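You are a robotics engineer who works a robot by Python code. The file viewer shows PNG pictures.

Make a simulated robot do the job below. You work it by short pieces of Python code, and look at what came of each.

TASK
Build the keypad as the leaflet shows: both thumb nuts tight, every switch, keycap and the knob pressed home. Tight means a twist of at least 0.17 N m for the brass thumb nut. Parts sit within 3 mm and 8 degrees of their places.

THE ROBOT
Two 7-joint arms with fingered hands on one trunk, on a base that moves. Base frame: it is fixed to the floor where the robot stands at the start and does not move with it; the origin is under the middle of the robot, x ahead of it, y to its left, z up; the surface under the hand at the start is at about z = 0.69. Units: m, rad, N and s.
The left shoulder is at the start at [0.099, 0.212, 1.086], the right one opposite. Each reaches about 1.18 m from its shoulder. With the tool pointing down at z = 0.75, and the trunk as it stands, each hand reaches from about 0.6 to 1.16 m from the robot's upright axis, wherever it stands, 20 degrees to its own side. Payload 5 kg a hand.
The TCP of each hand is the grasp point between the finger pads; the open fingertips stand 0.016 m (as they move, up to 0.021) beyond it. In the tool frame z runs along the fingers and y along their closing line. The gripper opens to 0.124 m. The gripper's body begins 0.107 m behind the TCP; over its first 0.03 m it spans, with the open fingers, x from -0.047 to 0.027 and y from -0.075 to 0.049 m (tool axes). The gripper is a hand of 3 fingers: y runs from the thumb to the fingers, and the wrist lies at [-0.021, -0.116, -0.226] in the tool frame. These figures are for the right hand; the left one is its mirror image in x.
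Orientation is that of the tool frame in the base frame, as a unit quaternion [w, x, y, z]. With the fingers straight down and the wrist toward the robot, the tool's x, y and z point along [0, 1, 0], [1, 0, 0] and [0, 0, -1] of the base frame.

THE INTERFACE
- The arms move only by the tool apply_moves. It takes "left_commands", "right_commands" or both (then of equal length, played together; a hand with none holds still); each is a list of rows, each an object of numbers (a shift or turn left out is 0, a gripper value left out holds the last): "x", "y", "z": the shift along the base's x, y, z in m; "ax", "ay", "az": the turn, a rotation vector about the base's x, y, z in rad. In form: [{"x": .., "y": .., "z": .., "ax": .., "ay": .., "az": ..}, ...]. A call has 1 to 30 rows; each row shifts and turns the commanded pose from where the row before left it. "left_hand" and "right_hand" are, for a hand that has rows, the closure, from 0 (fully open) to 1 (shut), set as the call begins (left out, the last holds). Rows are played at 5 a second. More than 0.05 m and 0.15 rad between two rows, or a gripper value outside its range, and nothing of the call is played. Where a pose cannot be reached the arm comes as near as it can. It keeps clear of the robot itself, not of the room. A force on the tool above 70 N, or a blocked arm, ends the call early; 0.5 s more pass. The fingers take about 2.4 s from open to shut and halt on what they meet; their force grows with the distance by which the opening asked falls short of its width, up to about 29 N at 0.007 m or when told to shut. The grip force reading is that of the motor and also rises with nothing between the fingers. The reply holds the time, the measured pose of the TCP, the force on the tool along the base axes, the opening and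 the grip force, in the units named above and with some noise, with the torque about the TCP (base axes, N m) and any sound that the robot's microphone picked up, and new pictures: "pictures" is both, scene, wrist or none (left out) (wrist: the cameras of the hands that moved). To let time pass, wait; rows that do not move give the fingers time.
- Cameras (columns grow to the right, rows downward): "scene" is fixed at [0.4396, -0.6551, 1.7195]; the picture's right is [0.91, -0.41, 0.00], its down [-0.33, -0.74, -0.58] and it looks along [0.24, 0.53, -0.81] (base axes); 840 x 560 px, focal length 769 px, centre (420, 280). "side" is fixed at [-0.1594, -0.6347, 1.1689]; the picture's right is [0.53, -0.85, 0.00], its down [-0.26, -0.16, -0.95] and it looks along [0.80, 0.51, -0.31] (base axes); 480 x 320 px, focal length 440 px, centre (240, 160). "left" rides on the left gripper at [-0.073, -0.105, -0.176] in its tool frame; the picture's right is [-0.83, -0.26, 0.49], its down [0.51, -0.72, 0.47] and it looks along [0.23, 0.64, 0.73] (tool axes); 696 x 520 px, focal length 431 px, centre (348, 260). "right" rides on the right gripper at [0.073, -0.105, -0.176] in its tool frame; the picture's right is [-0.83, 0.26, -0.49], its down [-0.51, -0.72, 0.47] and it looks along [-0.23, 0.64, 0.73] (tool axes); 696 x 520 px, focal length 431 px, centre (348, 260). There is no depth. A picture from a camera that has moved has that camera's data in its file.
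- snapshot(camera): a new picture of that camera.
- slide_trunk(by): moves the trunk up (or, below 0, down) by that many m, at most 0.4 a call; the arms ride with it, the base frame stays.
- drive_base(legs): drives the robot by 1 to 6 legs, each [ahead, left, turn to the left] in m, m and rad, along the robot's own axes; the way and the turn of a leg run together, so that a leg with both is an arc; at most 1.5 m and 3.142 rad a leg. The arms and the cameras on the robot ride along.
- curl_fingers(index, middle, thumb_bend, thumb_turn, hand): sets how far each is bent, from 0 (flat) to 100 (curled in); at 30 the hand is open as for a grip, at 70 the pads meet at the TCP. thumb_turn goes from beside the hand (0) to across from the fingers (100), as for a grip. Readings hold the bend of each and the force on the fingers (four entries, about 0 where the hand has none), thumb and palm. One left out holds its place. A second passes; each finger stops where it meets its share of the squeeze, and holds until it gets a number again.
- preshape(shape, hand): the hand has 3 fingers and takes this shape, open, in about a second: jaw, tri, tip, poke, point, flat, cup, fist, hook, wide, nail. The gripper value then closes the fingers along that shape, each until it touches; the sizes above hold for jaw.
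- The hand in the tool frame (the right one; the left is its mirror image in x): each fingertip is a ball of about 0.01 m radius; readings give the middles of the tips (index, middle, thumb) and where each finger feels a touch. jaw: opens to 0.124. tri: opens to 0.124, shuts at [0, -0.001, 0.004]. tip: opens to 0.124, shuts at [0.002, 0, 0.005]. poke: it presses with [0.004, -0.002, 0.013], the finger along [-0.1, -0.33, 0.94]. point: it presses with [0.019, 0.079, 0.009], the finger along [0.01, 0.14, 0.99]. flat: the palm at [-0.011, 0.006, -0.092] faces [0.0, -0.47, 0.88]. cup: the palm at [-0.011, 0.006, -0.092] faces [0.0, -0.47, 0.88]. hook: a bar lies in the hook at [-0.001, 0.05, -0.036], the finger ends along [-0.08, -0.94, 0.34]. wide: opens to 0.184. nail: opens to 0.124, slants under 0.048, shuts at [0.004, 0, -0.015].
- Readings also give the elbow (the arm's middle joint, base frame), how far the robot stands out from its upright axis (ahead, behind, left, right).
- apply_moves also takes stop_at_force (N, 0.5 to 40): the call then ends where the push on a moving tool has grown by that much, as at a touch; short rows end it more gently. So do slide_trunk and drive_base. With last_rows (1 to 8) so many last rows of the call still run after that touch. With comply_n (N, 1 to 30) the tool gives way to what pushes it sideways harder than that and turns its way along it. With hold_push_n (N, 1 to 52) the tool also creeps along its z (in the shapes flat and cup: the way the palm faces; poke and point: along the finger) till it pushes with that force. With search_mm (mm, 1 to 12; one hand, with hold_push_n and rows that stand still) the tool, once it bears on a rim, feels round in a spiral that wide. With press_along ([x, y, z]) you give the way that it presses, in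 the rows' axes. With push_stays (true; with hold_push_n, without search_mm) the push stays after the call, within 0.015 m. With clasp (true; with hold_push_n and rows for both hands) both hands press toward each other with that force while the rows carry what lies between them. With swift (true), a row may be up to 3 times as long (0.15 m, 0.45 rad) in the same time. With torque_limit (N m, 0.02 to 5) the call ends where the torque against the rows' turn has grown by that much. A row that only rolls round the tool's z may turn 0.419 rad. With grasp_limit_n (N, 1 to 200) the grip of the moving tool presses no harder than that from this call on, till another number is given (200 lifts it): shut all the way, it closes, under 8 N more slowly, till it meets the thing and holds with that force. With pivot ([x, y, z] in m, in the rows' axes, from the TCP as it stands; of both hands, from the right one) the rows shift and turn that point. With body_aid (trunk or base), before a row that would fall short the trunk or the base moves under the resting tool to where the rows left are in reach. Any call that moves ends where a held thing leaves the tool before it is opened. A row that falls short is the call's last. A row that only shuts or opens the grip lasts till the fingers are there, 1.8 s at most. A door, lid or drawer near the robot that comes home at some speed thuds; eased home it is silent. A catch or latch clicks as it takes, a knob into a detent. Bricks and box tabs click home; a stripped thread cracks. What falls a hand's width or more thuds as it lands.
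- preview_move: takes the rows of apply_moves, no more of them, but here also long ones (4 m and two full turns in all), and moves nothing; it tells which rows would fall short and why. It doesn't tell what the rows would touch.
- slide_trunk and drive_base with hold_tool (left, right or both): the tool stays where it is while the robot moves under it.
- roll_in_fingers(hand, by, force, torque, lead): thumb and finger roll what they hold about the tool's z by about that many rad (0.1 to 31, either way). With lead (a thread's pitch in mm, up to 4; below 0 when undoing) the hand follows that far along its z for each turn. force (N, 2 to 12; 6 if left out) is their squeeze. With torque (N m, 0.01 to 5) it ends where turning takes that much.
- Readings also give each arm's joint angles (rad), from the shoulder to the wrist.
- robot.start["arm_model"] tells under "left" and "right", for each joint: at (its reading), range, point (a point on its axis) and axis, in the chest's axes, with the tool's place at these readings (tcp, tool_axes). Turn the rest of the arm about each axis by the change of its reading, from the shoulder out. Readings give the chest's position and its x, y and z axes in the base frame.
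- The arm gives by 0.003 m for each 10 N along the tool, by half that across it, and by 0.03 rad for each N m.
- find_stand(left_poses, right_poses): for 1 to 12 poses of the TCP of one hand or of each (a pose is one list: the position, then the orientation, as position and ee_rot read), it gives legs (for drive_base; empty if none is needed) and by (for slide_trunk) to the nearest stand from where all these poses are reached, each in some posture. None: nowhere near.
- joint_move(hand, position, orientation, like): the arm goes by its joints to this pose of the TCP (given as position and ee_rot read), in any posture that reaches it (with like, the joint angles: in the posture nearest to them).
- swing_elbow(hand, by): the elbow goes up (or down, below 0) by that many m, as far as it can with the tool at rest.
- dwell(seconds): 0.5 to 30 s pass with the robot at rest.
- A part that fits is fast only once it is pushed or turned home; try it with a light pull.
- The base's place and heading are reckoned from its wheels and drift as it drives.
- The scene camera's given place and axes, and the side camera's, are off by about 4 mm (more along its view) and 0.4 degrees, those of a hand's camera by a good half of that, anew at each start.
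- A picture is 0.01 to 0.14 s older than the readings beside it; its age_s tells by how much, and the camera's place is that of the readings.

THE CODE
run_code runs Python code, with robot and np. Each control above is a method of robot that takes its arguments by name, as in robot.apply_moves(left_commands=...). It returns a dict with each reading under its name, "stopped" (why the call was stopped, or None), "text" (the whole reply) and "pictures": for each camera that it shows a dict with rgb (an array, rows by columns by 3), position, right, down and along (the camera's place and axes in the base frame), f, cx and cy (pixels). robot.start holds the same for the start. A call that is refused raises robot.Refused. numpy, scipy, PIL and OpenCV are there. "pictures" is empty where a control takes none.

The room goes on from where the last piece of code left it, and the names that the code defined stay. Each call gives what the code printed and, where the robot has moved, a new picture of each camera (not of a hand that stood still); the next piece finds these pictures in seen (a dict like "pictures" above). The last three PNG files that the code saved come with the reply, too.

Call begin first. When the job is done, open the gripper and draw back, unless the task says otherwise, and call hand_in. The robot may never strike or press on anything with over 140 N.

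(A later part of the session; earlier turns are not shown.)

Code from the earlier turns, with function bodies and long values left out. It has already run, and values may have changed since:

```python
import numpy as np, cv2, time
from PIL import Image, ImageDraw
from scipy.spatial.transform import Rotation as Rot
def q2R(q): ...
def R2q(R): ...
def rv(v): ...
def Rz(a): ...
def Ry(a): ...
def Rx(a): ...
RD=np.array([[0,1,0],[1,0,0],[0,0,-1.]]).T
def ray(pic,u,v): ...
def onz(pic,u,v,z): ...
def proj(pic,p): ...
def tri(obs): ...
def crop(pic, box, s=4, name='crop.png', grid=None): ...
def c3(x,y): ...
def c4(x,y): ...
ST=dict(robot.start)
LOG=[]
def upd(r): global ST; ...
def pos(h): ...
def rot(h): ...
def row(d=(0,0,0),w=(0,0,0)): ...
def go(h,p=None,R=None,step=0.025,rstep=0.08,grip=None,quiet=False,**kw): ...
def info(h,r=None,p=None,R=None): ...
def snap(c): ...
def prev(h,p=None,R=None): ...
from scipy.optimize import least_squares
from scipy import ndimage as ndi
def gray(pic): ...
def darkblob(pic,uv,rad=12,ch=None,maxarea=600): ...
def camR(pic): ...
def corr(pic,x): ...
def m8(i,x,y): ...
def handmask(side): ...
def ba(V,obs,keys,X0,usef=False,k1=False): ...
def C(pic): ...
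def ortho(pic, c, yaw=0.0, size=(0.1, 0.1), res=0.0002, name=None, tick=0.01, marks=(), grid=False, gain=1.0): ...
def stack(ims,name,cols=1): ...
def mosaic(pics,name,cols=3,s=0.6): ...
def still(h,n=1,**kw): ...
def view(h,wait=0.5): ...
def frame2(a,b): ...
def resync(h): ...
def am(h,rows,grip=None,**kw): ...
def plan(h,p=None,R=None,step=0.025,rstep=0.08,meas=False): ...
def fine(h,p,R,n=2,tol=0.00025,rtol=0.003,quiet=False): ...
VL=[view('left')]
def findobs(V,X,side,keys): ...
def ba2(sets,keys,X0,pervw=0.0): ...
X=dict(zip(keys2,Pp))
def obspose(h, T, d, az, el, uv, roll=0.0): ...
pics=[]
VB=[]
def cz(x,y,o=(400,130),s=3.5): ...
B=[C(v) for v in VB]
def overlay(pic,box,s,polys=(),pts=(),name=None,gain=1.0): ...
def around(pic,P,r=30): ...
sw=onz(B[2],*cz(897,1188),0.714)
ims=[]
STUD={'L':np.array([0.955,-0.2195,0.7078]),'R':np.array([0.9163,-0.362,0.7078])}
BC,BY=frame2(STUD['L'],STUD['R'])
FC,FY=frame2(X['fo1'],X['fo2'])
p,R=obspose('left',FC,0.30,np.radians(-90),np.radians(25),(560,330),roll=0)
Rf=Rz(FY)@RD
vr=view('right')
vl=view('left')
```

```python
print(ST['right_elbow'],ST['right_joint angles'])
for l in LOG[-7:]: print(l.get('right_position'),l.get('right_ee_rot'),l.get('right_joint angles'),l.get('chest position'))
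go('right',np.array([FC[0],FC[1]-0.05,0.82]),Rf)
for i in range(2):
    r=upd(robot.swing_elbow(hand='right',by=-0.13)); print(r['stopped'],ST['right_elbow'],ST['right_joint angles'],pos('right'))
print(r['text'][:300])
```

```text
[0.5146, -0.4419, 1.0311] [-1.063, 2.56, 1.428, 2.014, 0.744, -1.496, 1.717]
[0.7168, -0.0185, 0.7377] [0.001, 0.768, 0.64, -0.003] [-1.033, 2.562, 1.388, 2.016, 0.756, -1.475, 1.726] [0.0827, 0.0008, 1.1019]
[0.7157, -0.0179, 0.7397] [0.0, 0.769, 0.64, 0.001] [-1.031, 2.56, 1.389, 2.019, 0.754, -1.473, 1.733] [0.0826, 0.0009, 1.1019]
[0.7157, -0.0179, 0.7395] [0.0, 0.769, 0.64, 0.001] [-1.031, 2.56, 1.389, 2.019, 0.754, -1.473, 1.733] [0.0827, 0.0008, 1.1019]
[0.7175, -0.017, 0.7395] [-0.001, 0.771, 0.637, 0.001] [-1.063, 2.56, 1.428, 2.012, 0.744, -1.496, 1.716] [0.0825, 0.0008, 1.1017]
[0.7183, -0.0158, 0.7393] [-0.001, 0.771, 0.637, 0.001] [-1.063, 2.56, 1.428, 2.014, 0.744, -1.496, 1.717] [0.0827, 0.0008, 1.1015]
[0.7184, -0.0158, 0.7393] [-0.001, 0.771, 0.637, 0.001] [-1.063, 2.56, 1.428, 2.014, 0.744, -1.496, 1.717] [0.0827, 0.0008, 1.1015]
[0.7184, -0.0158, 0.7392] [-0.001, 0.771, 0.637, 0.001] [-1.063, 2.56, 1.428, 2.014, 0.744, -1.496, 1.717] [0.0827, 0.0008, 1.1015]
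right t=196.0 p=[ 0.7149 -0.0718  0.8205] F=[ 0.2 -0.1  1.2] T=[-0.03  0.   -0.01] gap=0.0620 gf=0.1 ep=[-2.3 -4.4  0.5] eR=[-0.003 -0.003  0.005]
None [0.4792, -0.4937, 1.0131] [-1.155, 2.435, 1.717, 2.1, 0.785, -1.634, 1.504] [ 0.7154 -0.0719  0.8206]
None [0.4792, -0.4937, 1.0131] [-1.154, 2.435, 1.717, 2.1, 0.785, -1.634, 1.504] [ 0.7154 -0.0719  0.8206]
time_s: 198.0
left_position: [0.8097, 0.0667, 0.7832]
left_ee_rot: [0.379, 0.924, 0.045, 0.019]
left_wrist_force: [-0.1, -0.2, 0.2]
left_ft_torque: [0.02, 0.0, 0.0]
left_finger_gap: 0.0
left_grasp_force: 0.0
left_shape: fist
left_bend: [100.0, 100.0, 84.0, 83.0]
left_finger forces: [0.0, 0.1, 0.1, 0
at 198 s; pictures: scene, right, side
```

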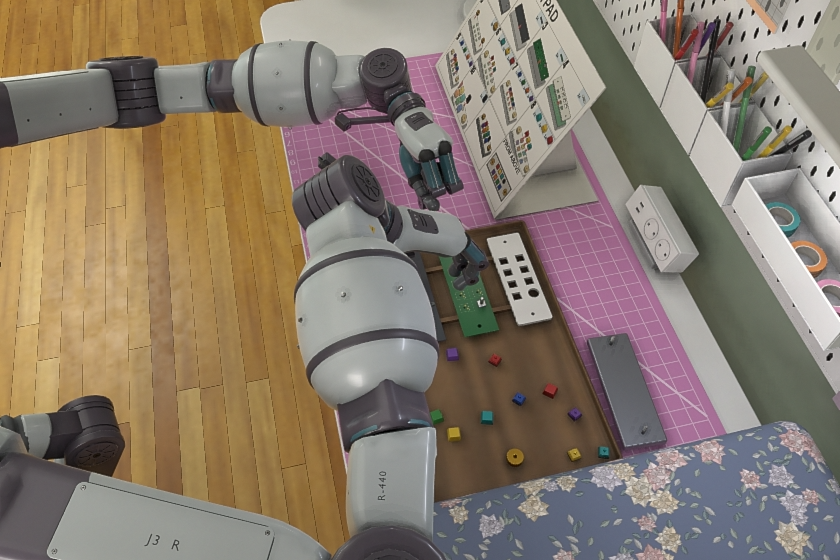

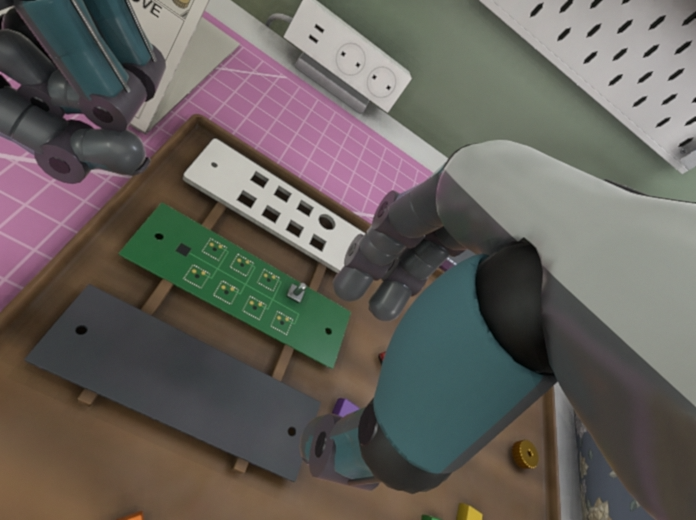

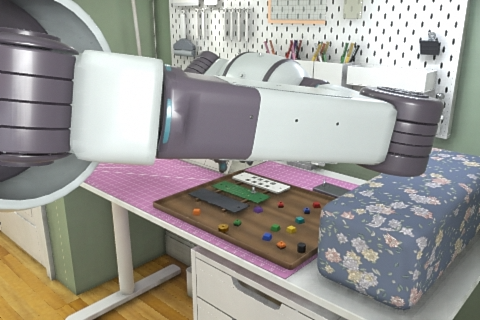

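```python
lib7=r'''
AM=robot.start['arm_model']
def fk(h,q,chest=None):
    m=AM[h]; Rr=np.eye(3); t=np.zeros(3); pts=[]
    for i in range(7):
        a=np.array(m['axis'][i]); a=a/np.linalg.norm(a); p=np.array(m['point'][i])
        pts.append(Rr@p+t)
        Ri=rv(a*(q[i]-m['at'][i])); t=Rr@(p-Ri@p)+t; Rr=Rr@Ri
    tcp=Rr@np.array(m['tcp'])+t; Rt=Rr@np.array(m['tool_axes']).T
    cp=np.array(ST['chest position']); Rc=np.array(ST['chest axes']).T
    return cp+Rc@tcp, Rc@Rt, np.array([cp+Rc@p for p in pts])
def ik(h,p,R,q0,elz=None,w=0.002):
    lo,hi=np.array(AM[h]['range']).T
    def f(q):
        a,B,pts=fk(h,q); r=list(a-p)+list(0.3*Rot.from_matrix(B@R.T).as_rotvec())+list(w*(q-q0))
        if elz is not None: r.append(0.3*(pts[3][2]-elz))
        return r
    s=least_squares(f,np.clip(q0,lo+1e-3,hi-1e-3),bounds=(lo,hi)); a,B,pts=fk(h,s.x)
    return s.x,np.linalg.norm(a-p),pts[3]
'''
open('lib7.py','w').write(lib7); exec(lib7)
for h in ('left','right'):
    a,B,pts=fk(h,ST[h+'_joint angles']); print(a,pos(h),pts[3],ST[h+'_elbow'],Rot.from_matrix(B@rot(h).T).as_rotvec())
q0=np.array([1.99,0.71,-1.42,2.1,0.785,-1.634,1.504])
for p in [(0.936,-0.29,0.73),(0.717,-0.017,0.712),(0.60,-0.31,0.71),(0.59,-0.12,0.71),(0.62,-0.55,1.02)]:
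    for elz in (0.9,1.0,1.1):
        print(p,elz,*ik('right',np.array(p),Rz(-0.25)@RD,q0,elz))
```

```text
[0.8112 0.0667 0.7832] [0.8097 0.0667 0.7832] [0.4042 0.4863 0.8404] [0.4012, 0.4856, 0.8425] [ 0.0012  0.0035 -0.0001]
[ 0.717  -0.0701  0.822 ] [ 0.7154 -0.0719  0.8206] [ 0.4784 -0.4945  1.0136] [0.4792, -0.4937, 1.0131] [ 0.0003 -0.0017  0.0012]
(0.936, -0.29, 0.73) 0.9 [ 1.6311  0.6994 -0.9488  1.4548  0.6354 -1.2958  0.8614] 1.678102072746917e-05 [ 0.4348 -0.4964  0.9002]
(0.936, -0.29, 0.73) 1.0 [ 1.9374  0.7879 -1.4501  1.4548  0.8378 -1.1201  1.0677] 1.4937310234590761e-05 [ 0.4506 -0.5248  1.    ]
(0.936, -0.29, 0.73) 1.1 [ 2.2633  0.7557 -1.9634  1.4548  1.0119 -0.917   1.2468] 2.0736884774505498e-05 [ 0.4702 -0.5147  1.0998]
(0.717, -0.017, 0.712) 0.9 [ 1.7185  0.5567 -1.3561  1.9937  0.5294 -1.6927  1.5399] 1.4076703578347669e-06 [ 0.4792 -0.4338  0.9001]
(0.717, -0.017, 0.712) 1.0 [ 1.9938  0.5697 -1.6743  1.9937  0.6835 -1.5496  1.7456] 5.791594037689525e-06 [ 0.5116 -0.4387  0.9999]
(0.717, -0.017, 0.712) 1.1 [ 2.2554  0.5106 -1.9792  1.9937  0.807  -1.3801  1.9295] 1.1678216570126448e-05 [ 0.5327 -0.4158  1.0998]
(0.6, -0.31, 0.71) 0.9 [ 0.9744  1.1553 -0.6081  2.3476  0.5338 -1.4427  1.2004] 4.928038685558977e-05 [ 0.1987 -0.6402  0.9003]
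(0.6, -0.31, 0.71) 1.0 [ 1.5462  1.3    -1.2721  2.3477  0.5742 -1.3094  1.4189] 2.2061450628958957e-05 [ 0.2335 -0.6626  1.0002]
(0.6, -0.31, 0.71) 1.1 [ 2.3745  1.2589 -2.1916  2.3477  0.5844 -1.1712  1.6412] 1.9274318242942567e-05 [ 0.2747 -0.6572  1.0996]
(0.59, -0.12, 0.71) 0.9 [ 1.5912  0.8441 -1.3344  2.3656  0.4784 -1.7388  1.6024] 6.207120466343086e-06 [ 0.3862 -0.5451  0.9001]
(0.59, -0.12, 0.71) 1.0 [ 1.9491  0.8539 -1.7249  2.3656  0.5815 -1.6106  1.8214] 8.351762584307116e-06 [ 0.4283 -0.5481  0.9999]
(0.59, -0.12, 0.71) 1.1 [ 2.2754  0.7755 -2.0842  2.3656  0.6548 -1.4635  2.0275] 1.4773848581687275e-05 [ 0.463  -0.5234  1.0998]
(0.62, -0.55, 1.02) 0.9 [ 1.1177  1.0413  0.2778  2.0365  0.98   -1.9269  0.4319] 4.31078897548559e-05 [ 0.2392 -0.6287  0.9001]
(0.62, -0.55, 1.02) 1.0 [ 2.9671  1.6406 -1.9531  2.0508  1.3076 -1.406   0.6542] 0.005558051633979864 [ 0.1083 -0.6904  1.0801]
(0.62, -0.55, 1.02) 1.1 [ 2.2915  1.6161 -1.3034  2.0369  1.3303 -1.3843  0.6683] 1.3344012316877833e-05 [ 0.1111 -0.6903  1.1004]
at 198 s; pictures: none, as the robot has not moved
```

```python
go('right',np.array([0.68,-0.25,1.0]),RD)
go('right',np.array([0.58,-0.58,1.10]),RD)
qa=np.array(ST['right_joint angles']); print(qa,ST['right_elbow'])
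qb,e,el=ik('right',np.array([0.58,-0.58,1.10]),RD,np.array([1.6,1.3,-0.5,2.03,1.2,-1.6,0.6]),1.03); print(qb,e,el)
for t in np.linspace(0,1,11):
    a,B,pts=fk('right',qa+(qb-qa)*t); print(round(t,1),a,B[:,2],pts[3],pts[5])
```

```text
right t=200.7 p=[ 0.6779 -0.2489  1.0016] F=[-0.2 -1.  -0.7] T=[ 0.02 -0.01  0.01] gap=0.0620 gf=0.2 ep=[-2.1  1.1  1.6] eR=[ 0.003 -0.003  0.006]
right t=204.2 p=[ 0.5798 -0.5765  1.1003] F=[-0.5 -0.3  0.3] T=[-0.03 -0.01  0.03] gap=0.0620 gf=0.0 ep=[-0.2  3.5  0.3] eR=[ 0.003 -0.003  0.003]
[-0.499  1.501  1.705  1.932  1.564 -1.496  0.291] [0.1005, -0.692, 1.0913]
[ 0.8791  1.4     0.4663  1.9225  1.4436 -1.6828  0.2727] 0.00010477658525551927 [ 0.1457 -0.6854  1.0295]
0.0 [ 0.5787 -0.5754  1.0994] [ 0.0011  0.0039 -1.    ] [ 0.0984 -0.691   1.0904] [ 0.4628 -0.5982  1.3247]
0.1 [ 0.5739 -0.5824  1.0995] [ 0.001   0.0024 -1.    ] [ 0.0963 -0.691   1.0841] [ 0.4578 -0.6033  1.3249]
0.2 [ 0.57   -0.588   1.0989] [ 0.0006  0.0027 -1.    ] [ 0.0956 -0.6909  1.0771] [ 0.4537 -0.6078  1.3243]
0.3 [ 0.5672 -0.5923  1.0979] [ 0.0003  0.0043 -1.    ] [ 0.0963 -0.6907  1.0697] [ 0.4508 -0.6114  1.3234]
0.4 [ 0.5655 -0.595   1.0967] [-0.0001  0.0066 -1.    ] [ 0.0987 -0.6904  1.0621] [ 0.4491 -0.6141  1.3221]
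0.5 [ 0.5651 -0.5962  1.0955] [-0.0005  0.0089 -1.    ] [ 0.1026 -0.69    1.0545] [ 0.4487 -0.6156  1.321 ]
0.6 [ 0.5659 -0.5959  1.0947] [-0.0008  0.0108 -1.    ] [ 0.1083 -0.6894  1.0474] [ 0.4496 -0.6158  1.3201]
0.7 [ 0.5679 -0.594   1.0945] [-0.0011  0.0114 -1.    ] [ 0.1156 -0.6887  1.0411] [ 0.4518 -0.6146  1.3199]
0.8 [ 0.5711 -0.5906  1.0951] [-0.0011  0.0102 -1.    ] [ 0.1244 -0.6877  1.0358] [ 0.4551 -0.6118  1.3206]
0.9 [ 0.5752 -0.5859  1.0969] [-0.0009  0.0066 -1.    ] [ 0.1345 -0.6867  1.0318] [ 0.4594 -0.6073  1.3224]
1.0 [ 0.5801 -0.58    1.1001] [-0.0003 -0.     -1.    ] [ 0.1457 -0.6854  1.0295] [ 0.4643 -0.6013  1.3256]
at 204 s; pictures: scene, right, side
```

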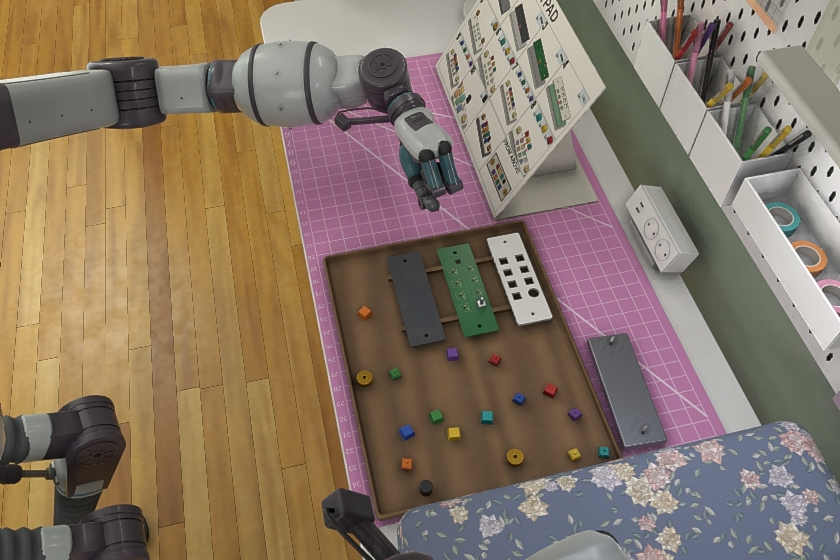

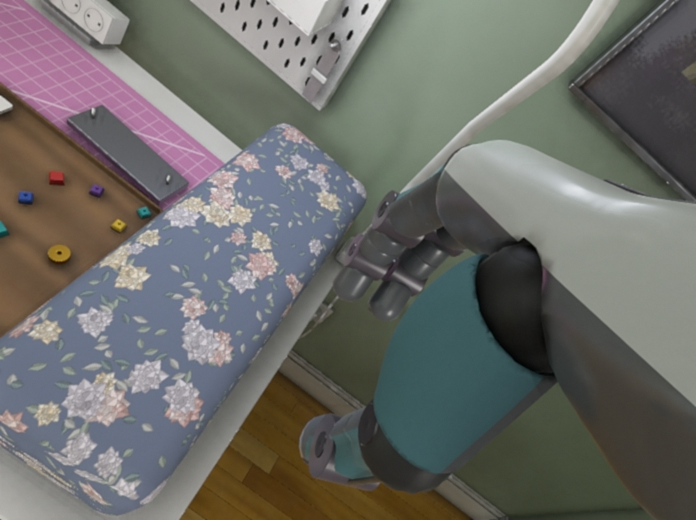

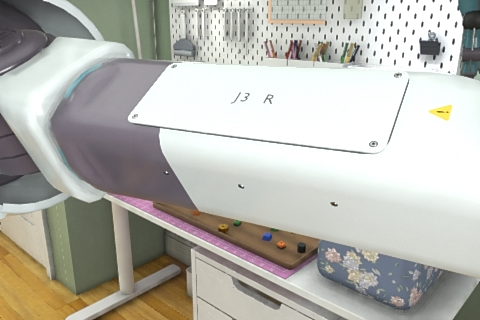

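```python
qb,e,el=ik('right',np.array([0.58,-0.56,1.10]),RD,np.array([1.6,1.3,-0.3,2.03,1.2,-1.6,0.6]),1.03); print(qb,e,el)
r=upd(robot.joint_move(hand='right',position=[0.58,-0.56,1.10],orientation=R2q(RD),like=[float(x) for x in qb])); resync('right')
print(r['stopped'],ST['right_joint angles'],ST['right_elbow'])
go('right',np.array([0.70,-0.25,0.96]),Rf); print(ST['right_joint angles'],ST['right_elbow'])
go('right',np.array([FC[0],FC[1]-0.02,0.80]),Rf); print(ST['right_joint angles'],ST['right_elbow'])
```

```text
[ 0.9447  1.397   0.4006  1.9592  1.4415 -1.6902  0.3181] 8.244936454081759e-05 [ 0.1513 -0.6848  1.0297]
None [1.361, 1.805, -0.319, 1.957, 1.703, -1.271, 0.321] [0.0576, -0.6795, 1.1813]
right t=214.6 p=[ 0.7008 -0.2484  0.9577] F=[-0.2 -0.2 -0.3] T=[ 0.01 -0.03  0.01] gap=0.0620 gf=0.1 ep=[ 0.8  1.6 -2.3] eR=[-0.003  0.     0.003]
[1.737, 0.932, -0.756, 2.168, 0.93, -1.822, 1.056] [0.3842, -0.5822, 0.9707]
right t=217.2 p=[ 0.7178 -0.0375  0.8011] F=[-0.2 -0.7  0.6] T=[-0.04 -0.01 -0.02] gap=0.0620 gf=0.0 ep=[ 0.6 -0.1  1.1] eR=[-0.004 -0.001  0.003]
[1.653, 0.546, -1.066, 2.068, 0.559, -1.841, 1.295] [0.4686, -0.4325, 0.8737]
at 217 s; pictures: scene, right, side
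```

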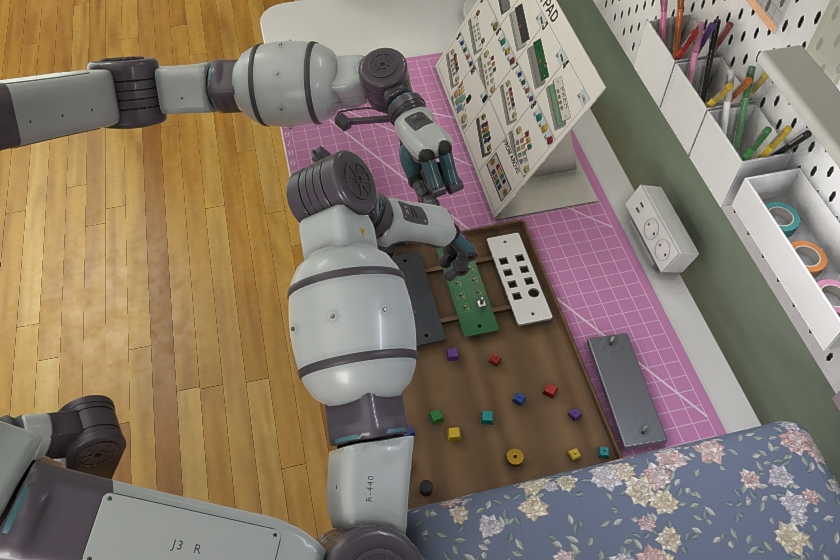

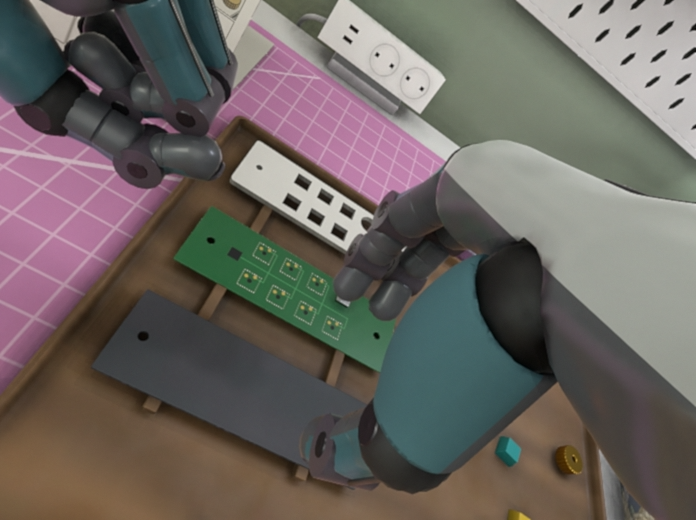

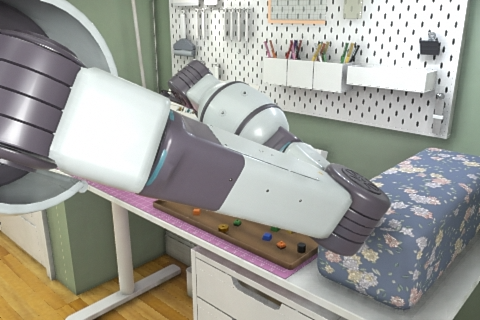

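```python
r=upd(robot.swing_elbow(hand='right',by=0.22)); print(r['stopped'],ST['right_elbow'],ST['right_joint angles'],pos('right'))
lib8=r'''
ELMIN=0.99; ELSET=1.08
def elbowguard(h):
    if h=='right' and ST['right_elbow'][2]<ELMIN:
        upd(robot.swing_elbow(hand='right',by=float(ELSET-ST['right_elbow'][2]))); print('  elbow ->',ST['right_elbow'])
def go(h,p=None,R=None,step=0.025,rstep=0.08,grip=None,quiet=False,guard=True,**kw):
    rows=plan(h,p,R,step,rstep)
    L=np.linalg.norm([rows[0][k] for k in 'xyz']); A=np.linalg.norm([rows[0][k] for k in ('ax','ay','az')])
    n=30 if (h=='left' or not guard) else int(max(1,min(30,0.13/max(L,1e-6),0.5/max(A,1e-6))))
    for i in range(0,len(rows),n):
        if guard: elbowguard(h)
        r=am(h,rows[i:i+n],grip=grip,**kw)
        if r['stopped']: break
    if not quiet or r['stopped']: info(h,r,p,R)
    return r
def info(h,r=None,p=None,R=None):
    s='%s t=%.1f p=%s F=%s T=%s gap=%.4f gf=%.1f elz=%.2f'%(h[0].upper(),ST['time_s'],pos(h),ST[h+'_wrist_force'],ST[h+'_ft_torque'],ST[h+'_finger_gap'],ST[h+'_grasp_force'],ST[h+'_elbow'][2])
    if p is not None: s+=' ep=%s'%np.round((pos(h)-p)*1000,1).tolist()
    if R is not None: s+=' eR=%s'%np.round(Rot.from_matrix(rot(h)@R.T).as_rotvec(),3).tolist()
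    if r is not None and r.get('stopped'): s+=' STOPPED: '+str(r['stopped'])
    if r is not None:
        for k in r:
            if k not in KNOWN: s+=' |%s: %s'%(k,r[k])
    print(s)
KNOWN=set(robot.start.keys())|{"left joints allow a turn about the tool's z of","right joints allow a turn about the tool's z of"}
'''
open('lib8.py','w').write(lib8); exec(lib8)
pf=np.array([FC[0],FC[1],0.735])
go('right',pf,Rf); fine('right',pf,Rf,n=3)
for l in LOG[-7:]: print(l.get('right_position'),l.get('right_ee_rot'),l.get('right_joint angles'),l.get('right_elbow'))
vr=view('right'); vl=view('left')
FC[2]=0.7075
stack([ortho(C(v),FC,FY,(0.22,0.10),0.0002,grid=True) for v in (vr,vl)],'a.png')
```

```text
None [0.5059, -0.4653, 1.0871] [2.229, 0.634, -1.73, 2.07, 0.871, -1.492, 1.689] [ 0.7175 -0.0377  0.8011]
R t=220.2 p=[ 0.7184 -0.0155  0.7348] F=[0.2, 0.2, 0.7] T=[0.0, 0.0, 0.02] gap=0.0620 gf=0.0 elz=1.05 ep=[1.2, 1.9, -0.2] eR=[-0.004, -0.001, 0.003]
R t=223.9 p=[ 0.7163 -0.0187  0.7356] F=[0.0, -0.3, -0.3] T=[-0.02, -0.05, -0.01] gap=0.0620 gf=0.1 elz=1.05 ep=[-0.9, -1.3, 0.6] eR=[-0.001, 0.002, -0.003]
[0.7179, -0.0152, 0.7347] [0.001, 0.768, 0.64, -0.001] [2.138, 0.572, -1.78, 2.018, 0.766, -1.463, 1.747] [0.5186, -0.4426, 1.052]
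[0.7161, -0.0194, 0.7365] [0.0, 0.767, 0.641, 0.003] [2.135, 0.585, -1.778, 2.025, 0.757, -1.456, 1.749] [0.514, -0.4466, 1.051]
[0.7161, -0.0192, 0.7364] [-0.001, 0.767, 0.641, 0.003] [2.135, 0.585, -1.778, 2.025, 0.759, -1.454, 1.749] [0.514, -0.4466, 1.051]
[0.719, -0.0169, 0.7333] [0.0, 0.77, 0.638, -0.001] [2.135, 0.574, -1.778, 2.014, 0.764, -1.464, 1.749] [0.5174, -0.4413, 1.0503]
[0.7189, -0.017, 0.7335] [0.0, 0.77, 0.638, -0.001] [2.135, 0.574, -1.778, 2.014, 0.764, -1.466, 1.751] [0.5174, -0.4413, 1.0503]
[0.7163, -0.0187, 0.7357] [0.0, 0.77, 0.638, -0.001] [2.135, 0.576, -1.777, 2.019, 0.764, -1.468, 1.751] [0.5185, -0.4427, 1.052]
[0.7163, -0.0187, 0.7356] [0.0, 0.77, 0.638, -0.001] [2.135, 0.576, -1.777, 2.019, 0.764, -1.468, 1.751] [0.5185, -0.4427, 1.052]
at 225 s; pictures: scene, right, side, a.png
```

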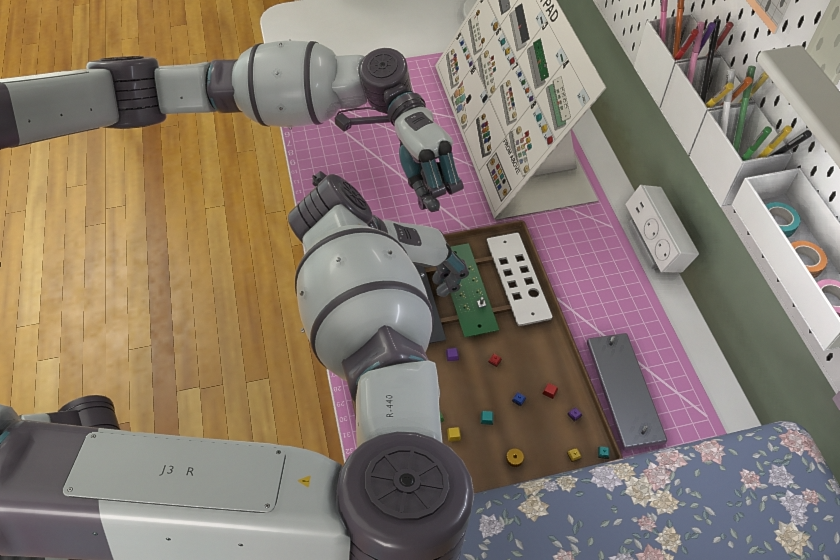

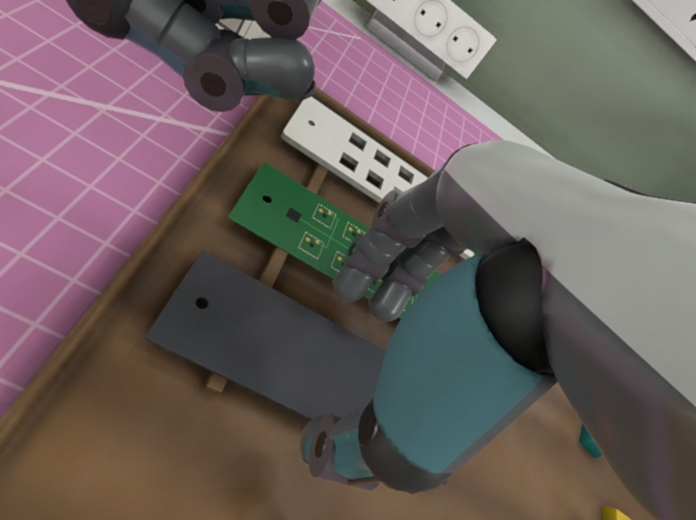

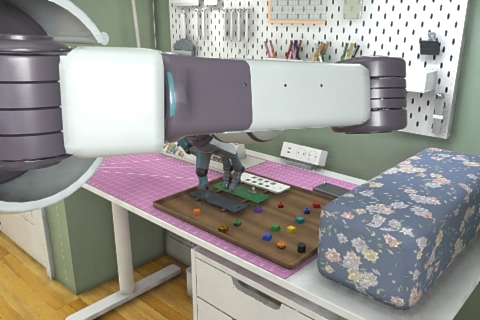

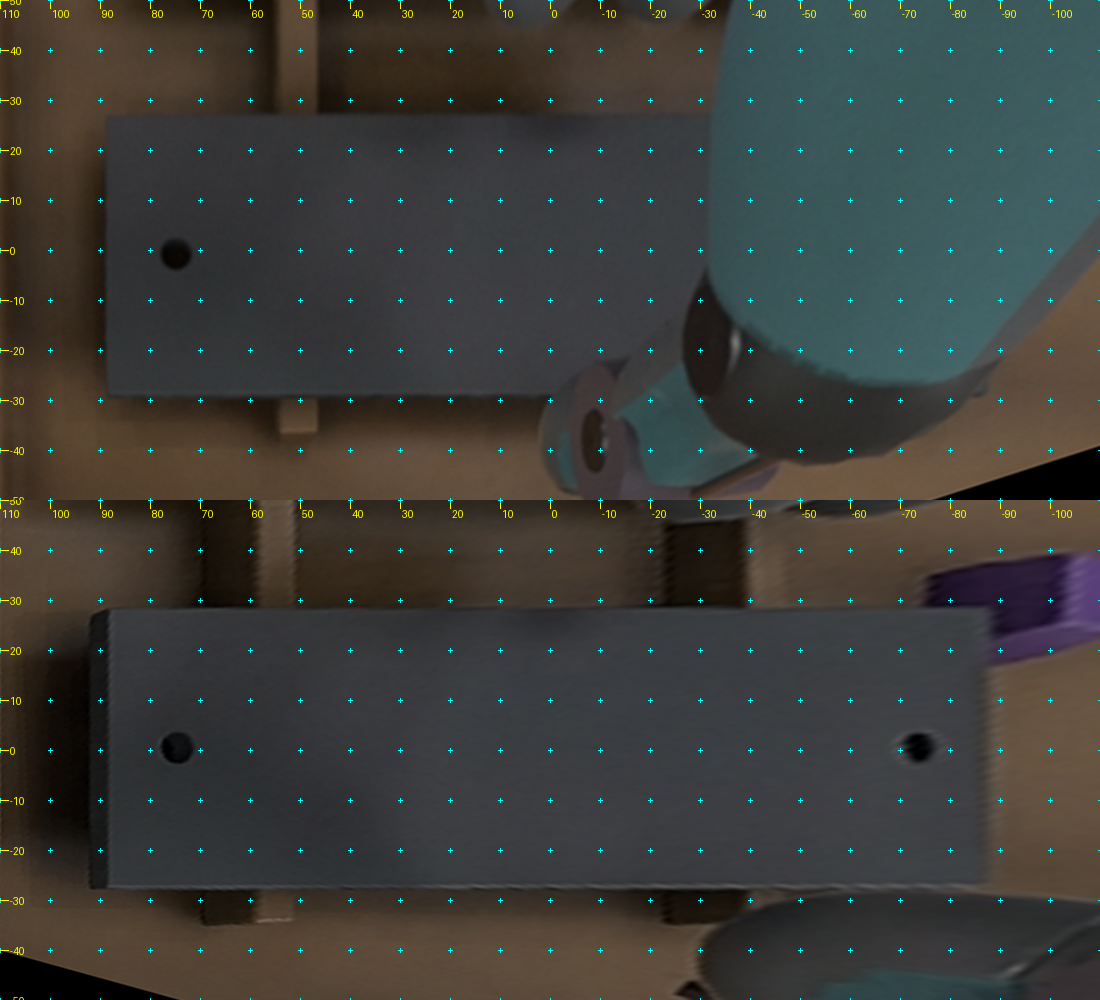

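```python
def probe():
    v=view('right',0); c=C(v); b=darkblob(c,proj(c,[*X['fo1'][:2],0.7075]),14)
    return onz(c,b[0],b[1],0.7075)
p00=pos('right'); acc=np.zeros(3)
def st(d,n=1,z=0):
    global acc
    acc=acc+np.array(d)
    t0=ST['time_s']; am('right',[row(np.array(d)/1000/n)]*n+[row()]*z)
    print('cmd',acc,'meas',np.round((pos('right')-p00)*1000,1),'rot',np.round(Rot.from_matrix(rot('right')@Rf.T).as_rotvec()*1000),'hole',np.round((probe()-X['fo1'])[:2]*1000,2),'dt %.1f'%(ST['time_s']-t0))
for i in range(3): st((0,0,0))
st((0,0,0),1,4)
for i in range(5): st((0,0.5,0))
for i in range(5): st((0,-0.5,0))
for i in range(3): st((0.5,0,0),1,3)
for i in range(3): st((-0.5,0,0),1,3)
st((0,2,0),4,2); st((0,-2,0),4,2); st((0,0,5),5,2); st((0,0,-5),5,2)
```

```text
cmd [0. 0. 0.] meas [0. 0. 0.] rot [-1.  2. -3.] hole [-0.69  1.17] dt 0.3
cmd [0. 0. 0.] meas [0. 0. 0.] rot [-1.  2. -3.] hole [-0.67  1.17] dt 0.3
cmd [0. 0. 0.] meas [0. 0. 0.] rot [-1.  2. -3.] hole [-0.7   1.19] dt 0.3
cmd [0. 0. 0.] meas [0. 0. 0.] rot [-1.  2. -3.] hole [-0.67  1.17] dt 1.1
cmd [0.  0.5 0. ] meas [0.2 0.7 0.5] rot [-1.  2. -3.] hole [2.14 0.69] dt 0.4
cmd [0. 1. 0.] meas [0.2 0.7 0.5] rot [-1.  2. -3.] hole [2.16 0.7 ] dt 0.3
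cmd [0.  1.5 0. ] meas [0.2 0.8 0.4] rot [-1.  2. -3.] hole [2.22 0.65] dt 0.3
cmd [0. 2. 0.] meas [ 0.7  1.8 -0.9] rot [-1.  2. -3.] hole [2.5  1.23] dt 0.5
cmd [0.  2.5 0. ] meas [ 0.1  2.9 -0.3] rot [-1.  2. -3.] hole [ 1.24 -0.01] dt 0.5
cmd [0. 2. 0.] meas [ 0.1  2.9 -0.3] rot [-1.  2. -3.] hole [ 1.26 -0.06] dt 0.3
cmd [0.  1.5 0. ] meas [ 0.1  3.  -0.3] rot [-1.  2. -3.] hole [ 1.22 -0.07] dt 0.3
cmd [0. 1. 0.] meas [ 0.   1.6 -1.1] rot [-1.  2. -3.] hole [0.11 0.35] dt 0.5
cmd [0.  0.5 0. ] meas [ 0.1 -0.2 -0.3] rot [-1.  2. -3.] hole [ 0.56 -0.1 ] dt 0.5
cmd [0. 0. 0.] meas [ 0.1 -0.2 -0.3] rot [-1.  2. -3.] hole [ 0.54 -0.12] dt 0.3
cmd [0.5 0.  0. ] meas [ 0.1 -0.2 -0.3] rot [-1.  2. -3.] hole [ 0.58 -0.17] dt 0.9
cmd [1. 0. 0.] meas [ 0.1 -0.2 -0.3] rot [-1.  2. -3.] hole [ 0.49 -0.18] dt 0.9
cmd [1.5 0.  0. ] meas [ 1.6  0.  -0.8] rot [-1.  2. -3.] hole [-0.18  0.73] dt 0.9
cmd [1. 0. 0.] meas [ 0.3  0.4 -0.3] rot [-1.  2. -3.] hole [0.74 0.59] dt 0.9
cmd [0.5 0.  0. ] meas [ 0.   1.6 -0.9] rot [-1.  2. -3.] hole [ 1.48 -0.24] dt 0.9
cmd [0. 0. 0.] meas [ 0.5  0.2 -1.3] rot [-1.  2. -3.] hole [-1.41 -0.34] dt 0.9
cmd [0. 2. 0.] meas [-0.5  2.2 -1.8] rot [-1.  2. -3.] hole [ 1.26 -0.57] dt 1.3
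cmd [0. 0. 0.] meas [-0.4  2.6 -1.4] rot [-1.  2. -3.] hole [-1.08 -0.13] dt 1.3
cmd [0. 0. 5.] meas [-1.4  1.1  5.3] rot [-1.  2. -3.] hole [0.89 0.86] dt 1.5
cmd [0. 0. 0.] meas [ 0.9 -0.5  0.9] rot [-1.  2. -3.] hole [0.43 0.33] dt 1.5
at 242 s; pictures: scene, side
```

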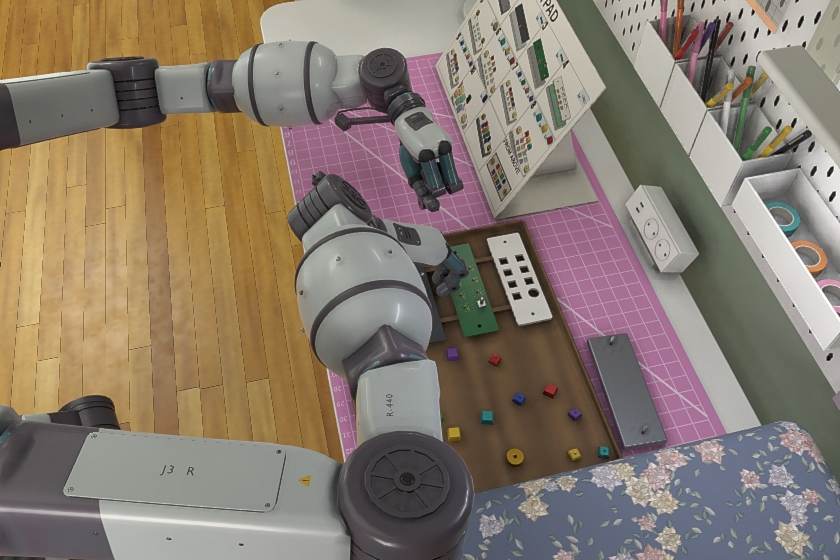

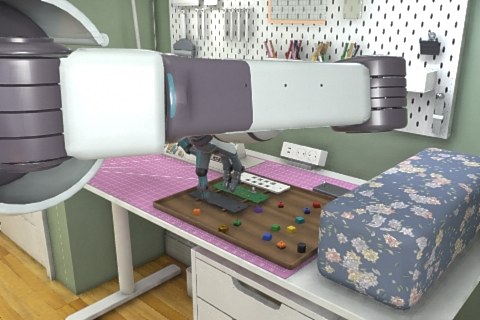

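```python
for l in LOG[-25:]:
    a,B,pts=fk('right',l['right_joint angles'])
    print(l.get('right_position'),l.get('right_ee_rot'),l.get('right_joint angles'),l.get('chest position'),np.round((a-l['right_position'])*1000,1),np.round(Rot.from_matrix(B@Rf.T).as_rotvec()*1000))
```

```text
[0.7163, -0.0186, 0.7356] [0.0, 0.77, 0.638, -0.001] [2.135, 0.576, -1.777, 2.019, 0.764, -1.468, 1.751] [0.0821, -0.0016, 1.0989] [ 0.8  0.7 -3.2] [-3.  1. -4.]
[0.7163, -0.0186, 0.7356] [0.0, 0.77, 0.638, -0.001] [2.135, 0.576, -1.777, 2.019, 0.764, -1.468, 1.751] [0.0821, -0.0016, 1.0989] [ 0.8  0.7 -3.2] [-3.  1. -4.]
[0.7163, -0.0186, 0.7356] [0.0, 0.77, 0.638, -0.001] [2.135, 0.576, -1.777, 2.019, 0.764, -1.468, 1.751] [0.0821, -0.0016, 1.0989] [ 0.8  0.7 -3.2] [-3.  1. -4.]
[0.7163, -0.0186, 0.7356] [0.0, 0.77, 0.638, -0.001] [2.135, 0.576, -1.777, 2.019, 0.764, -1.468, 1.751] [0.0821, -0.0016, 1.0989] [ 0.8  0.7 -3.2] [-3.  1. -4.]
[0.7163, -0.0186, 0.7356] [0.0, 0.77, 0.638, -0.001] [2.135, 0.576, -1.777, 2.019, 0.764, -1.468, 1.751] [0.0821, -0.0016, 1.0989] [ 0.8  0.7 -3.2] [-3.  1. -4.]
[0.7165, -0.0179, 0.7361] [0.0, 0.77, 0.638, -0.001] [2.135, 0.574, -1.777, 2.018, 0.766, -1.468, 1.751] [0.0821, -0.0016, 1.0989] [ 0.2  1.  -4. ] [-3.  2. -4.]
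[0.7165, -0.0179, 0.7361] [0.0, 0.77, 0.638, -0.001] [2.135, 0.574, -1.777, 2.018, 0.766, -1.468, 1.751] [0.0821, -0.0016, 1.0989] [ 0.2  1.  -4. ] [-3.  2. -4.]
[0.7165, -0.0178, 0.736] [0.0, 0.77, 0.638, -0.001] [2.135, 0.574, -1.777, 2.018, 0.764, -1.468, 1.751] [0.0822, -0.0016, 1.0989] [ 0.6  0.9 -3.7] [-3.  0. -3.]
[0.717, -0.0168, 0.7347] [0.0, 0.77, 0.638, -0.001] [2.135, 0.572, -1.775, 2.016, 0.766, -1.47, 1.751] [0.0821, -0.0016, 1.0989] [ 0.7  0.7 -1.6] [-3.  1. -5.]
[0.7164, -0.0157, 0.7353] [0.0, 0.77, 0.638, -0.001] [2.133, 0.571, -1.775, 2.018, 0.764, -1.471, 1.752] [0.0821, -0.0016, 1.0989] [-0.1  0.5 -3.1] [-3.  1. -3.]
[0.7164, -0.0157, 0.7353] [0.0, 0.77, 0.638, -0.001] [2.133, 0.571, -1.775, 2.018, 0.764, -1.471, 1.752] [0.0821, -0.0016, 1.0989] [-0.1  0.5 -3.1] [-3.  1. -3.]
[0.7164, -0.0156, 0.7353] [0.0, 0.77, 0.638, -0.001] [2.133, 0.571, -1.775, 2.018, 0.764, -1.471, 1.752] [0.0821, -0.0016, 1.0989] [-0.1  0.4 -3.1] [-3.  1. -3.]
[0.7163, -0.017, 0.7345] [0.0, 0.77, 0.638, -0.001] [2.133, 0.574, -1.775, 2.019, 0.764, -1.471, 1.751] [0.0821, -0.0016, 1.0989] [ 0.1  0.1 -2.3] [-4.  1. -4.]
[0.7164, -0.0188, 0.7353] [0.0, 0.77, 0.638, -0.001] [2.133, 0.574, -1.775, 2.018, 0.764, -1.47, 1.749] [0.0821, -0.0016, 1.0989] [ 0.4  1.9 -3.2] [-4.  1. -3.]
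[0.7164, -0.0188, 0.7353] [0.0, 0.77, 0.638, -0.001] [2.133, 0.574, -1.775, 2.018, 0.764, -1.47, 1.749] [0.0821, -0.0016, 1.0989] [ 0.4  1.9 -3.2] [-4.  1. -3.]
[0.7164, -0.0188, 0.7353] [0.0, 0.77, 0.638, -0.001] [2.133, 0.574, -1.775, 2.018, 0.764, -1.47, 1.749] [0.0821, -0.0016, 1.0989] [ 0.4  1.9 -3.2] [-4.  1. -3.]
[0.7164, -0.0188, 0.7353] [0.0, 0.77, 0.638, -0.001] [2.133, 0.574, -1.775, 2.018, 0.764, -1.47, 1.749] [0.0821, -0.0016, 1.0989] [ 0.4  1.9 -3.2] [-4.  1. -3.]
[0.7179, -0.0186, 0.7348] [0.0, 0.77, 0.638, -0.001] [2.133, 0.574, -1.775, 2.016, 0.764, -1.468, 1.747] [0.0821, -0.0016, 1.0989] [-0.2  1.6 -2.8] [-4.  1. -2.]
[0.7166, -0.0182, 0.7353] [0.0, 0.77, 0.638, -0.001] [2.133, 0.576, -1.775, 2.019, 0.764, -1.47, 1.749] [0.0822, -0.0016, 1.0989] [ 0.1  0.2 -3.2] [-4.  2. -4.]
[0.7163, -0.017, 0.7347] [0.0, 0.77, 0.638, -0.001] [2.131, 0.576, -1.775, 2.021, 0.763, -1.471, 1.751] [0.0821, -0.0016, 1.0989] [-0.9 -0.7 -3.6] [-3.  3. -4.]
[0.7168, -0.0184, 0.7343] [0.0, 0.77, 0.638, -0.001] [2.131, 0.576, -1.773, 2.021, 0.763, -1.471, 1.751] [0.0822, -0.0016, 1.0989] [-1.   1.3 -2.2] [-2.  2. -4.]
[0.7158, -0.0164, 0.7338] [0.0, 0.77, 0.638, -0.001] [2.129, 0.574, -1.773, 2.019, 0.761, -1.471, 1.751] [0.0822, -0.0016, 1.0989] [ 0.3  0.  -2.8] [-2.  1. -4.]
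[0.7159, -0.016, 0.7342] [0.0, 0.77, 0.638, -0.001] [2.131, 0.574, -1.772, 2.019, 0.763, -1.473, 1.751] [0.0822, -0.0016, 1.0989] [ 0.6 -0.6 -1.6] [-3.  1. -5.]
[0.7149, -0.0175, 0.7409] [0.0, 0.77, 0.638, -0.001] [2.152, 0.576, -1.778, 2.026, 0.778, -1.471, 1.752] [0.0835, 0.0002, 1.0964] [1.6 0.3 0.1] [-3. -1. -3.]
[0.7172, -0.0191, 0.7365] [0.0, 0.77, 0.638, -0.001] [2.145, 0.576, -1.78, 2.023, 0.771, -1.47, 1.754] [0.0834, 0.0002, 1.0964] [-0.6  1.  -0.1] [-4. -1. -5.]
at 242 s; pictures: none, as the robot has not moved
```

```python
v0=view('right'); c0=C(v0)
g0=cv2.cvtColor(v0['rgb'],cv2.COLOR_RGB2GRAY)
rgb=v0['rgb'].astype(int)
mat=((rgb[...,0]-rgb[...,1]>20)&(rgb[...,2]-rgb[...,1]>15)); mat=ndi.binary_erosion(ndi.binary_closing(mat,iterations=4),iterations=8)
fp=cv2.goodFeaturesToTrack(g0,200,0.02,10,mask=mat.astype(np.uint8))[:,0]
P3=[onz(c0,u,v,0.6915) for u,v in fp]; fp=list(fp)
for k,z in (('fo1',0.7075),('pc1',0.707),('pl1',0.7105)):
    b=darkblob(c0,proj(c0,X[k]),14); fp.append(b[:2]); P3.append(onz(c0,b[0],b[1],z))
for uv in [(324,214),(311,244),(293,214)]: fp.append(np.array(uv,float)); P3.append(onz(c0,*uv,0.707))
fp=np.array(fp,np.float32); P3=np.array(P3); print(len(fp))
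def truepose(v):
    g=cv2.cvtColor(v['rgb'],cv2.COLOR_RGB2GRAY)
    q,ok,_=cv2.calcOpticalFlowPyrLK(g0,g,fp,None,winSize=(17,17),maxLevel=2); ok=ok[:,0]>0
    def mk(x):
        c=dict(c0); Rr=rv(x[3:]); c['position']=v0['tcp']+x[:3]+Rr@(c0['position']-v0['tcp'])
        for k in ('right','down','along'): c[k]=Rr@c0[k]
        return c
    s=least_squares(lambda x:(proj(mk(x),P3[ok])-q[ok]).ravel(),np.zeros(6),loss='soft_l1',f_scale=0.2,x_scale=1e-3)
    return s.x*1000,np.median(np.abs(s.fun))
acc=np.zeros(3)
def st(d,n=1,z=0):
    global acc
    acc=acc+np.array(d)
    am('right',[row(np.array(d)/1000/n)]*n+[row()]*z); v=view('right',0); x,e=truepose(v)
    print('cmd',acc,'read',np.round((pos('right')-v0['tcp'])*1000,1),'cam',np.round((v['position']-v0['position'])*1000,1),np.round(Rot.from_matrix(camR(v)@camR(v0).T).as_rotvec()*1000,1),'true',np.round(x[:3],2),np.round(x[3:],1),round(e,2))
st((0,0,0))
for i in range(5): st((0,0.5,0))
for i in range(5): st((0,-0.5,0))
for i in range(4): st((0.5,0,0),1,3)
for i in range(4): st((-0.5,0,0),1,3)
st((0,2,0),4,2); st((0,-2,0),4,2); st((0,0,5),5,2); st((0,0,-5),5,2)
```

```text
93
cmd [0. 0. 0.] read [0. 0. 0.] cam [0. 0. 0.] [ 0.  0. -0.] true [ 1.11 -2.27 -2.47] [ 9.1 -9.3 11.5] 2.44
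cmd [0.  0.5 0. ] read [ 0.2  1.5 -1. ] cam [-0.8  0.7 -1.1] [-3.4  0.4 -1.7] true [ 4.44 -3.87 -5.5 ] [23.  -2.9 26.3] 6.14
cmd [0. 1. 0.] read [ 0.2  1.4 -1. ] cam [-0.8  0.7 -1.1] [-3.4  0.2 -1.7] true [ 1.45 -1.   -1.77] [6.9 0.1 8.5] 1.38
cmd [0.  1.5 0. ] read [-1.6  1.1  0.6] cam [-1.5  1.9  1.5] [-0.  -3.2 -1.3] true [  7.5   -5.71 -12.35] [ 33.2 -31.7  44.5] 9.69
cmd [0. 2. 0.] read [-0.5  3.3  0.2] cam [-1.5  2.6 -0.7] [-1.  -1.3 -1.9] true [-0.14  2.04 -0.83] [0.3 0.2 0.3] 0.05
cmd [0.  2.5 0. ] read [-0.9  3.3 -0.8] cam [1.2 3.5 0.3] [-1.9 -0.9 -1.9] true [ 0.57  2.6  -1.02] [ 1.3 -0.6  2.1] 0.36
cmd [0. 2. 0.] read [ 0.2  4.6 -0.5] cam [-0.5  3.7  0.6] [-0. -3. -1.] true [0.44 2.91 0.08] [ 0.7 -0.1  0.8] 0.1
cmd [0.  1.5 0. ] read [-1.   2.9 -2. ] cam [-0.7  1.7 -1.4] [-1.7 -1.  -0.9] true [ 2.55 -1.02 -3.39] [16.5  1.5 17.5] 3.09
cmd [0. 1. 0.] read [-1.   3.  -1.9] cam [-0.7  1.7 -1.4] [-1.6 -1.1 -0.8] true [ 15.09 -13.66 -16.27] [ 77.1  -2.7 107.1] 18.48
cmd [0.  0.5 0. ] read [-2.2  3.1 -1. ] cam [-0.9  0.9  1. ] [-1.3 -1.5 -2. ] true [ 0.09 -0.08 -1.23] [4.8 0.  6.5] 1.04
cmd [0. 0. 0.] read [-0.5  1.   0. ] cam [-1.  -1.1  1.7] [-0.4 -1.6 -1. ] true [ 0.37 -1.02 -0.14] [ 1.7 -0.7  1.9] 0.29
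cmd [0.5 0.  0. ] read [ 0.2  1.3 -1.7] cam [0.2 0.3 0. ] [-1.2 -0.5 -1.2] true [ 0.55  0.15 -0.78] [0.4 0.3 0.6] 0.09
cmd [1. 0. 0.] read [ 0.2  1.3 -1.7] cam [0.2 0.3 0. ] [-1.2 -0.4 -1.1] true [ 13.62  -9.8  -19.91] [ 53.3 -47.8  68.1] 14.38
cmd [1.5 0.  0. ] read [ 0.3  0.9 -1.5] cam [ 1.5  0.3 -1.5] [-1.6 -3.3 -0.9] true [ 1.49 -0.26 -0.88] [ 0.8 -0.1  0.8] 0.1
cmd [2. 0. 0.] read [ 0.3  0.8 -1.5] cam [ 1.4  0.3 -1.5] [-1.6 -3.2 -0.9] true [ 1.76 -0.63 -1.34] [ 2.6 -0.9  2.5] 0.46
cmd [1.5 0.  0. ] read [ 1.8  1.6 -2. ] cam [ 1.5  0.  -0.7] [-3.1 -1.5 -2.4] true [ 1.98  0.5  -0.88] [ 1.1 -0.1  1. ] 0.18
cmd [1. 0. 0.] read [ 1.8  1.7 -2.1] cam [ 1.5  0.  -0.8] [-3.1 -1.5 -2.2] true [ 4.66 -3.35 -2.83] [19.9  4.6 20.7] 4.26
cmd [0.5 0.  0. ] read [ 0.3  1.  -1.5] cam [0.1 0.6 0.6] [-2.2 -2.3 -1.5] true [ 1.6  -0.47 -1.02] [ 1.5 -0.3  1.7] 0.29
cmd [0. 0. 0.] read [ 0.   1.4 -1.2] cam [ 0.4  1.6 -0.3] [-2.5 -1.4 -0.8] true [ 12.45  -9.07 -17.53] [ 56.2 -29.7  60.2] 11.72
cmd [0. 2. 0.] read [-1.7  3.1 -0.9] cam [-0.9  1.3  0.3] [-0.8 -1.6 -2.4] true [-0.16  1.91 -0.72] [0.6 0.1 0.8] 0.13
cmd [0. 0. 0.] read [-0.7  1.3 -0.8] cam [-0.3  0.6 -0.8] [-0.2 -2.2 -0.2] true [ 0.38 -0.22 -1.07] [0.7 0.  1. ] 0.09
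cmd [0. 0. 5.] read [-1.8  0.9  3.8] cam [-2.4  1.5  5.3] [-4.2 -3.3  0.7] true [-0.59  0.15  3.59] [ 1.  -0.5  0.7] 0.1
cmd [0. 0. 0.] read [-0.1  1.9 -1.6] cam [-0.2  0.4 -0.6] [ 0.  -2.  -1.3] true [ 1.93 -2.45 -2.33] [ 8.8 -2.  10.2] 1.88
at 260 s; pictures: scene, side
```

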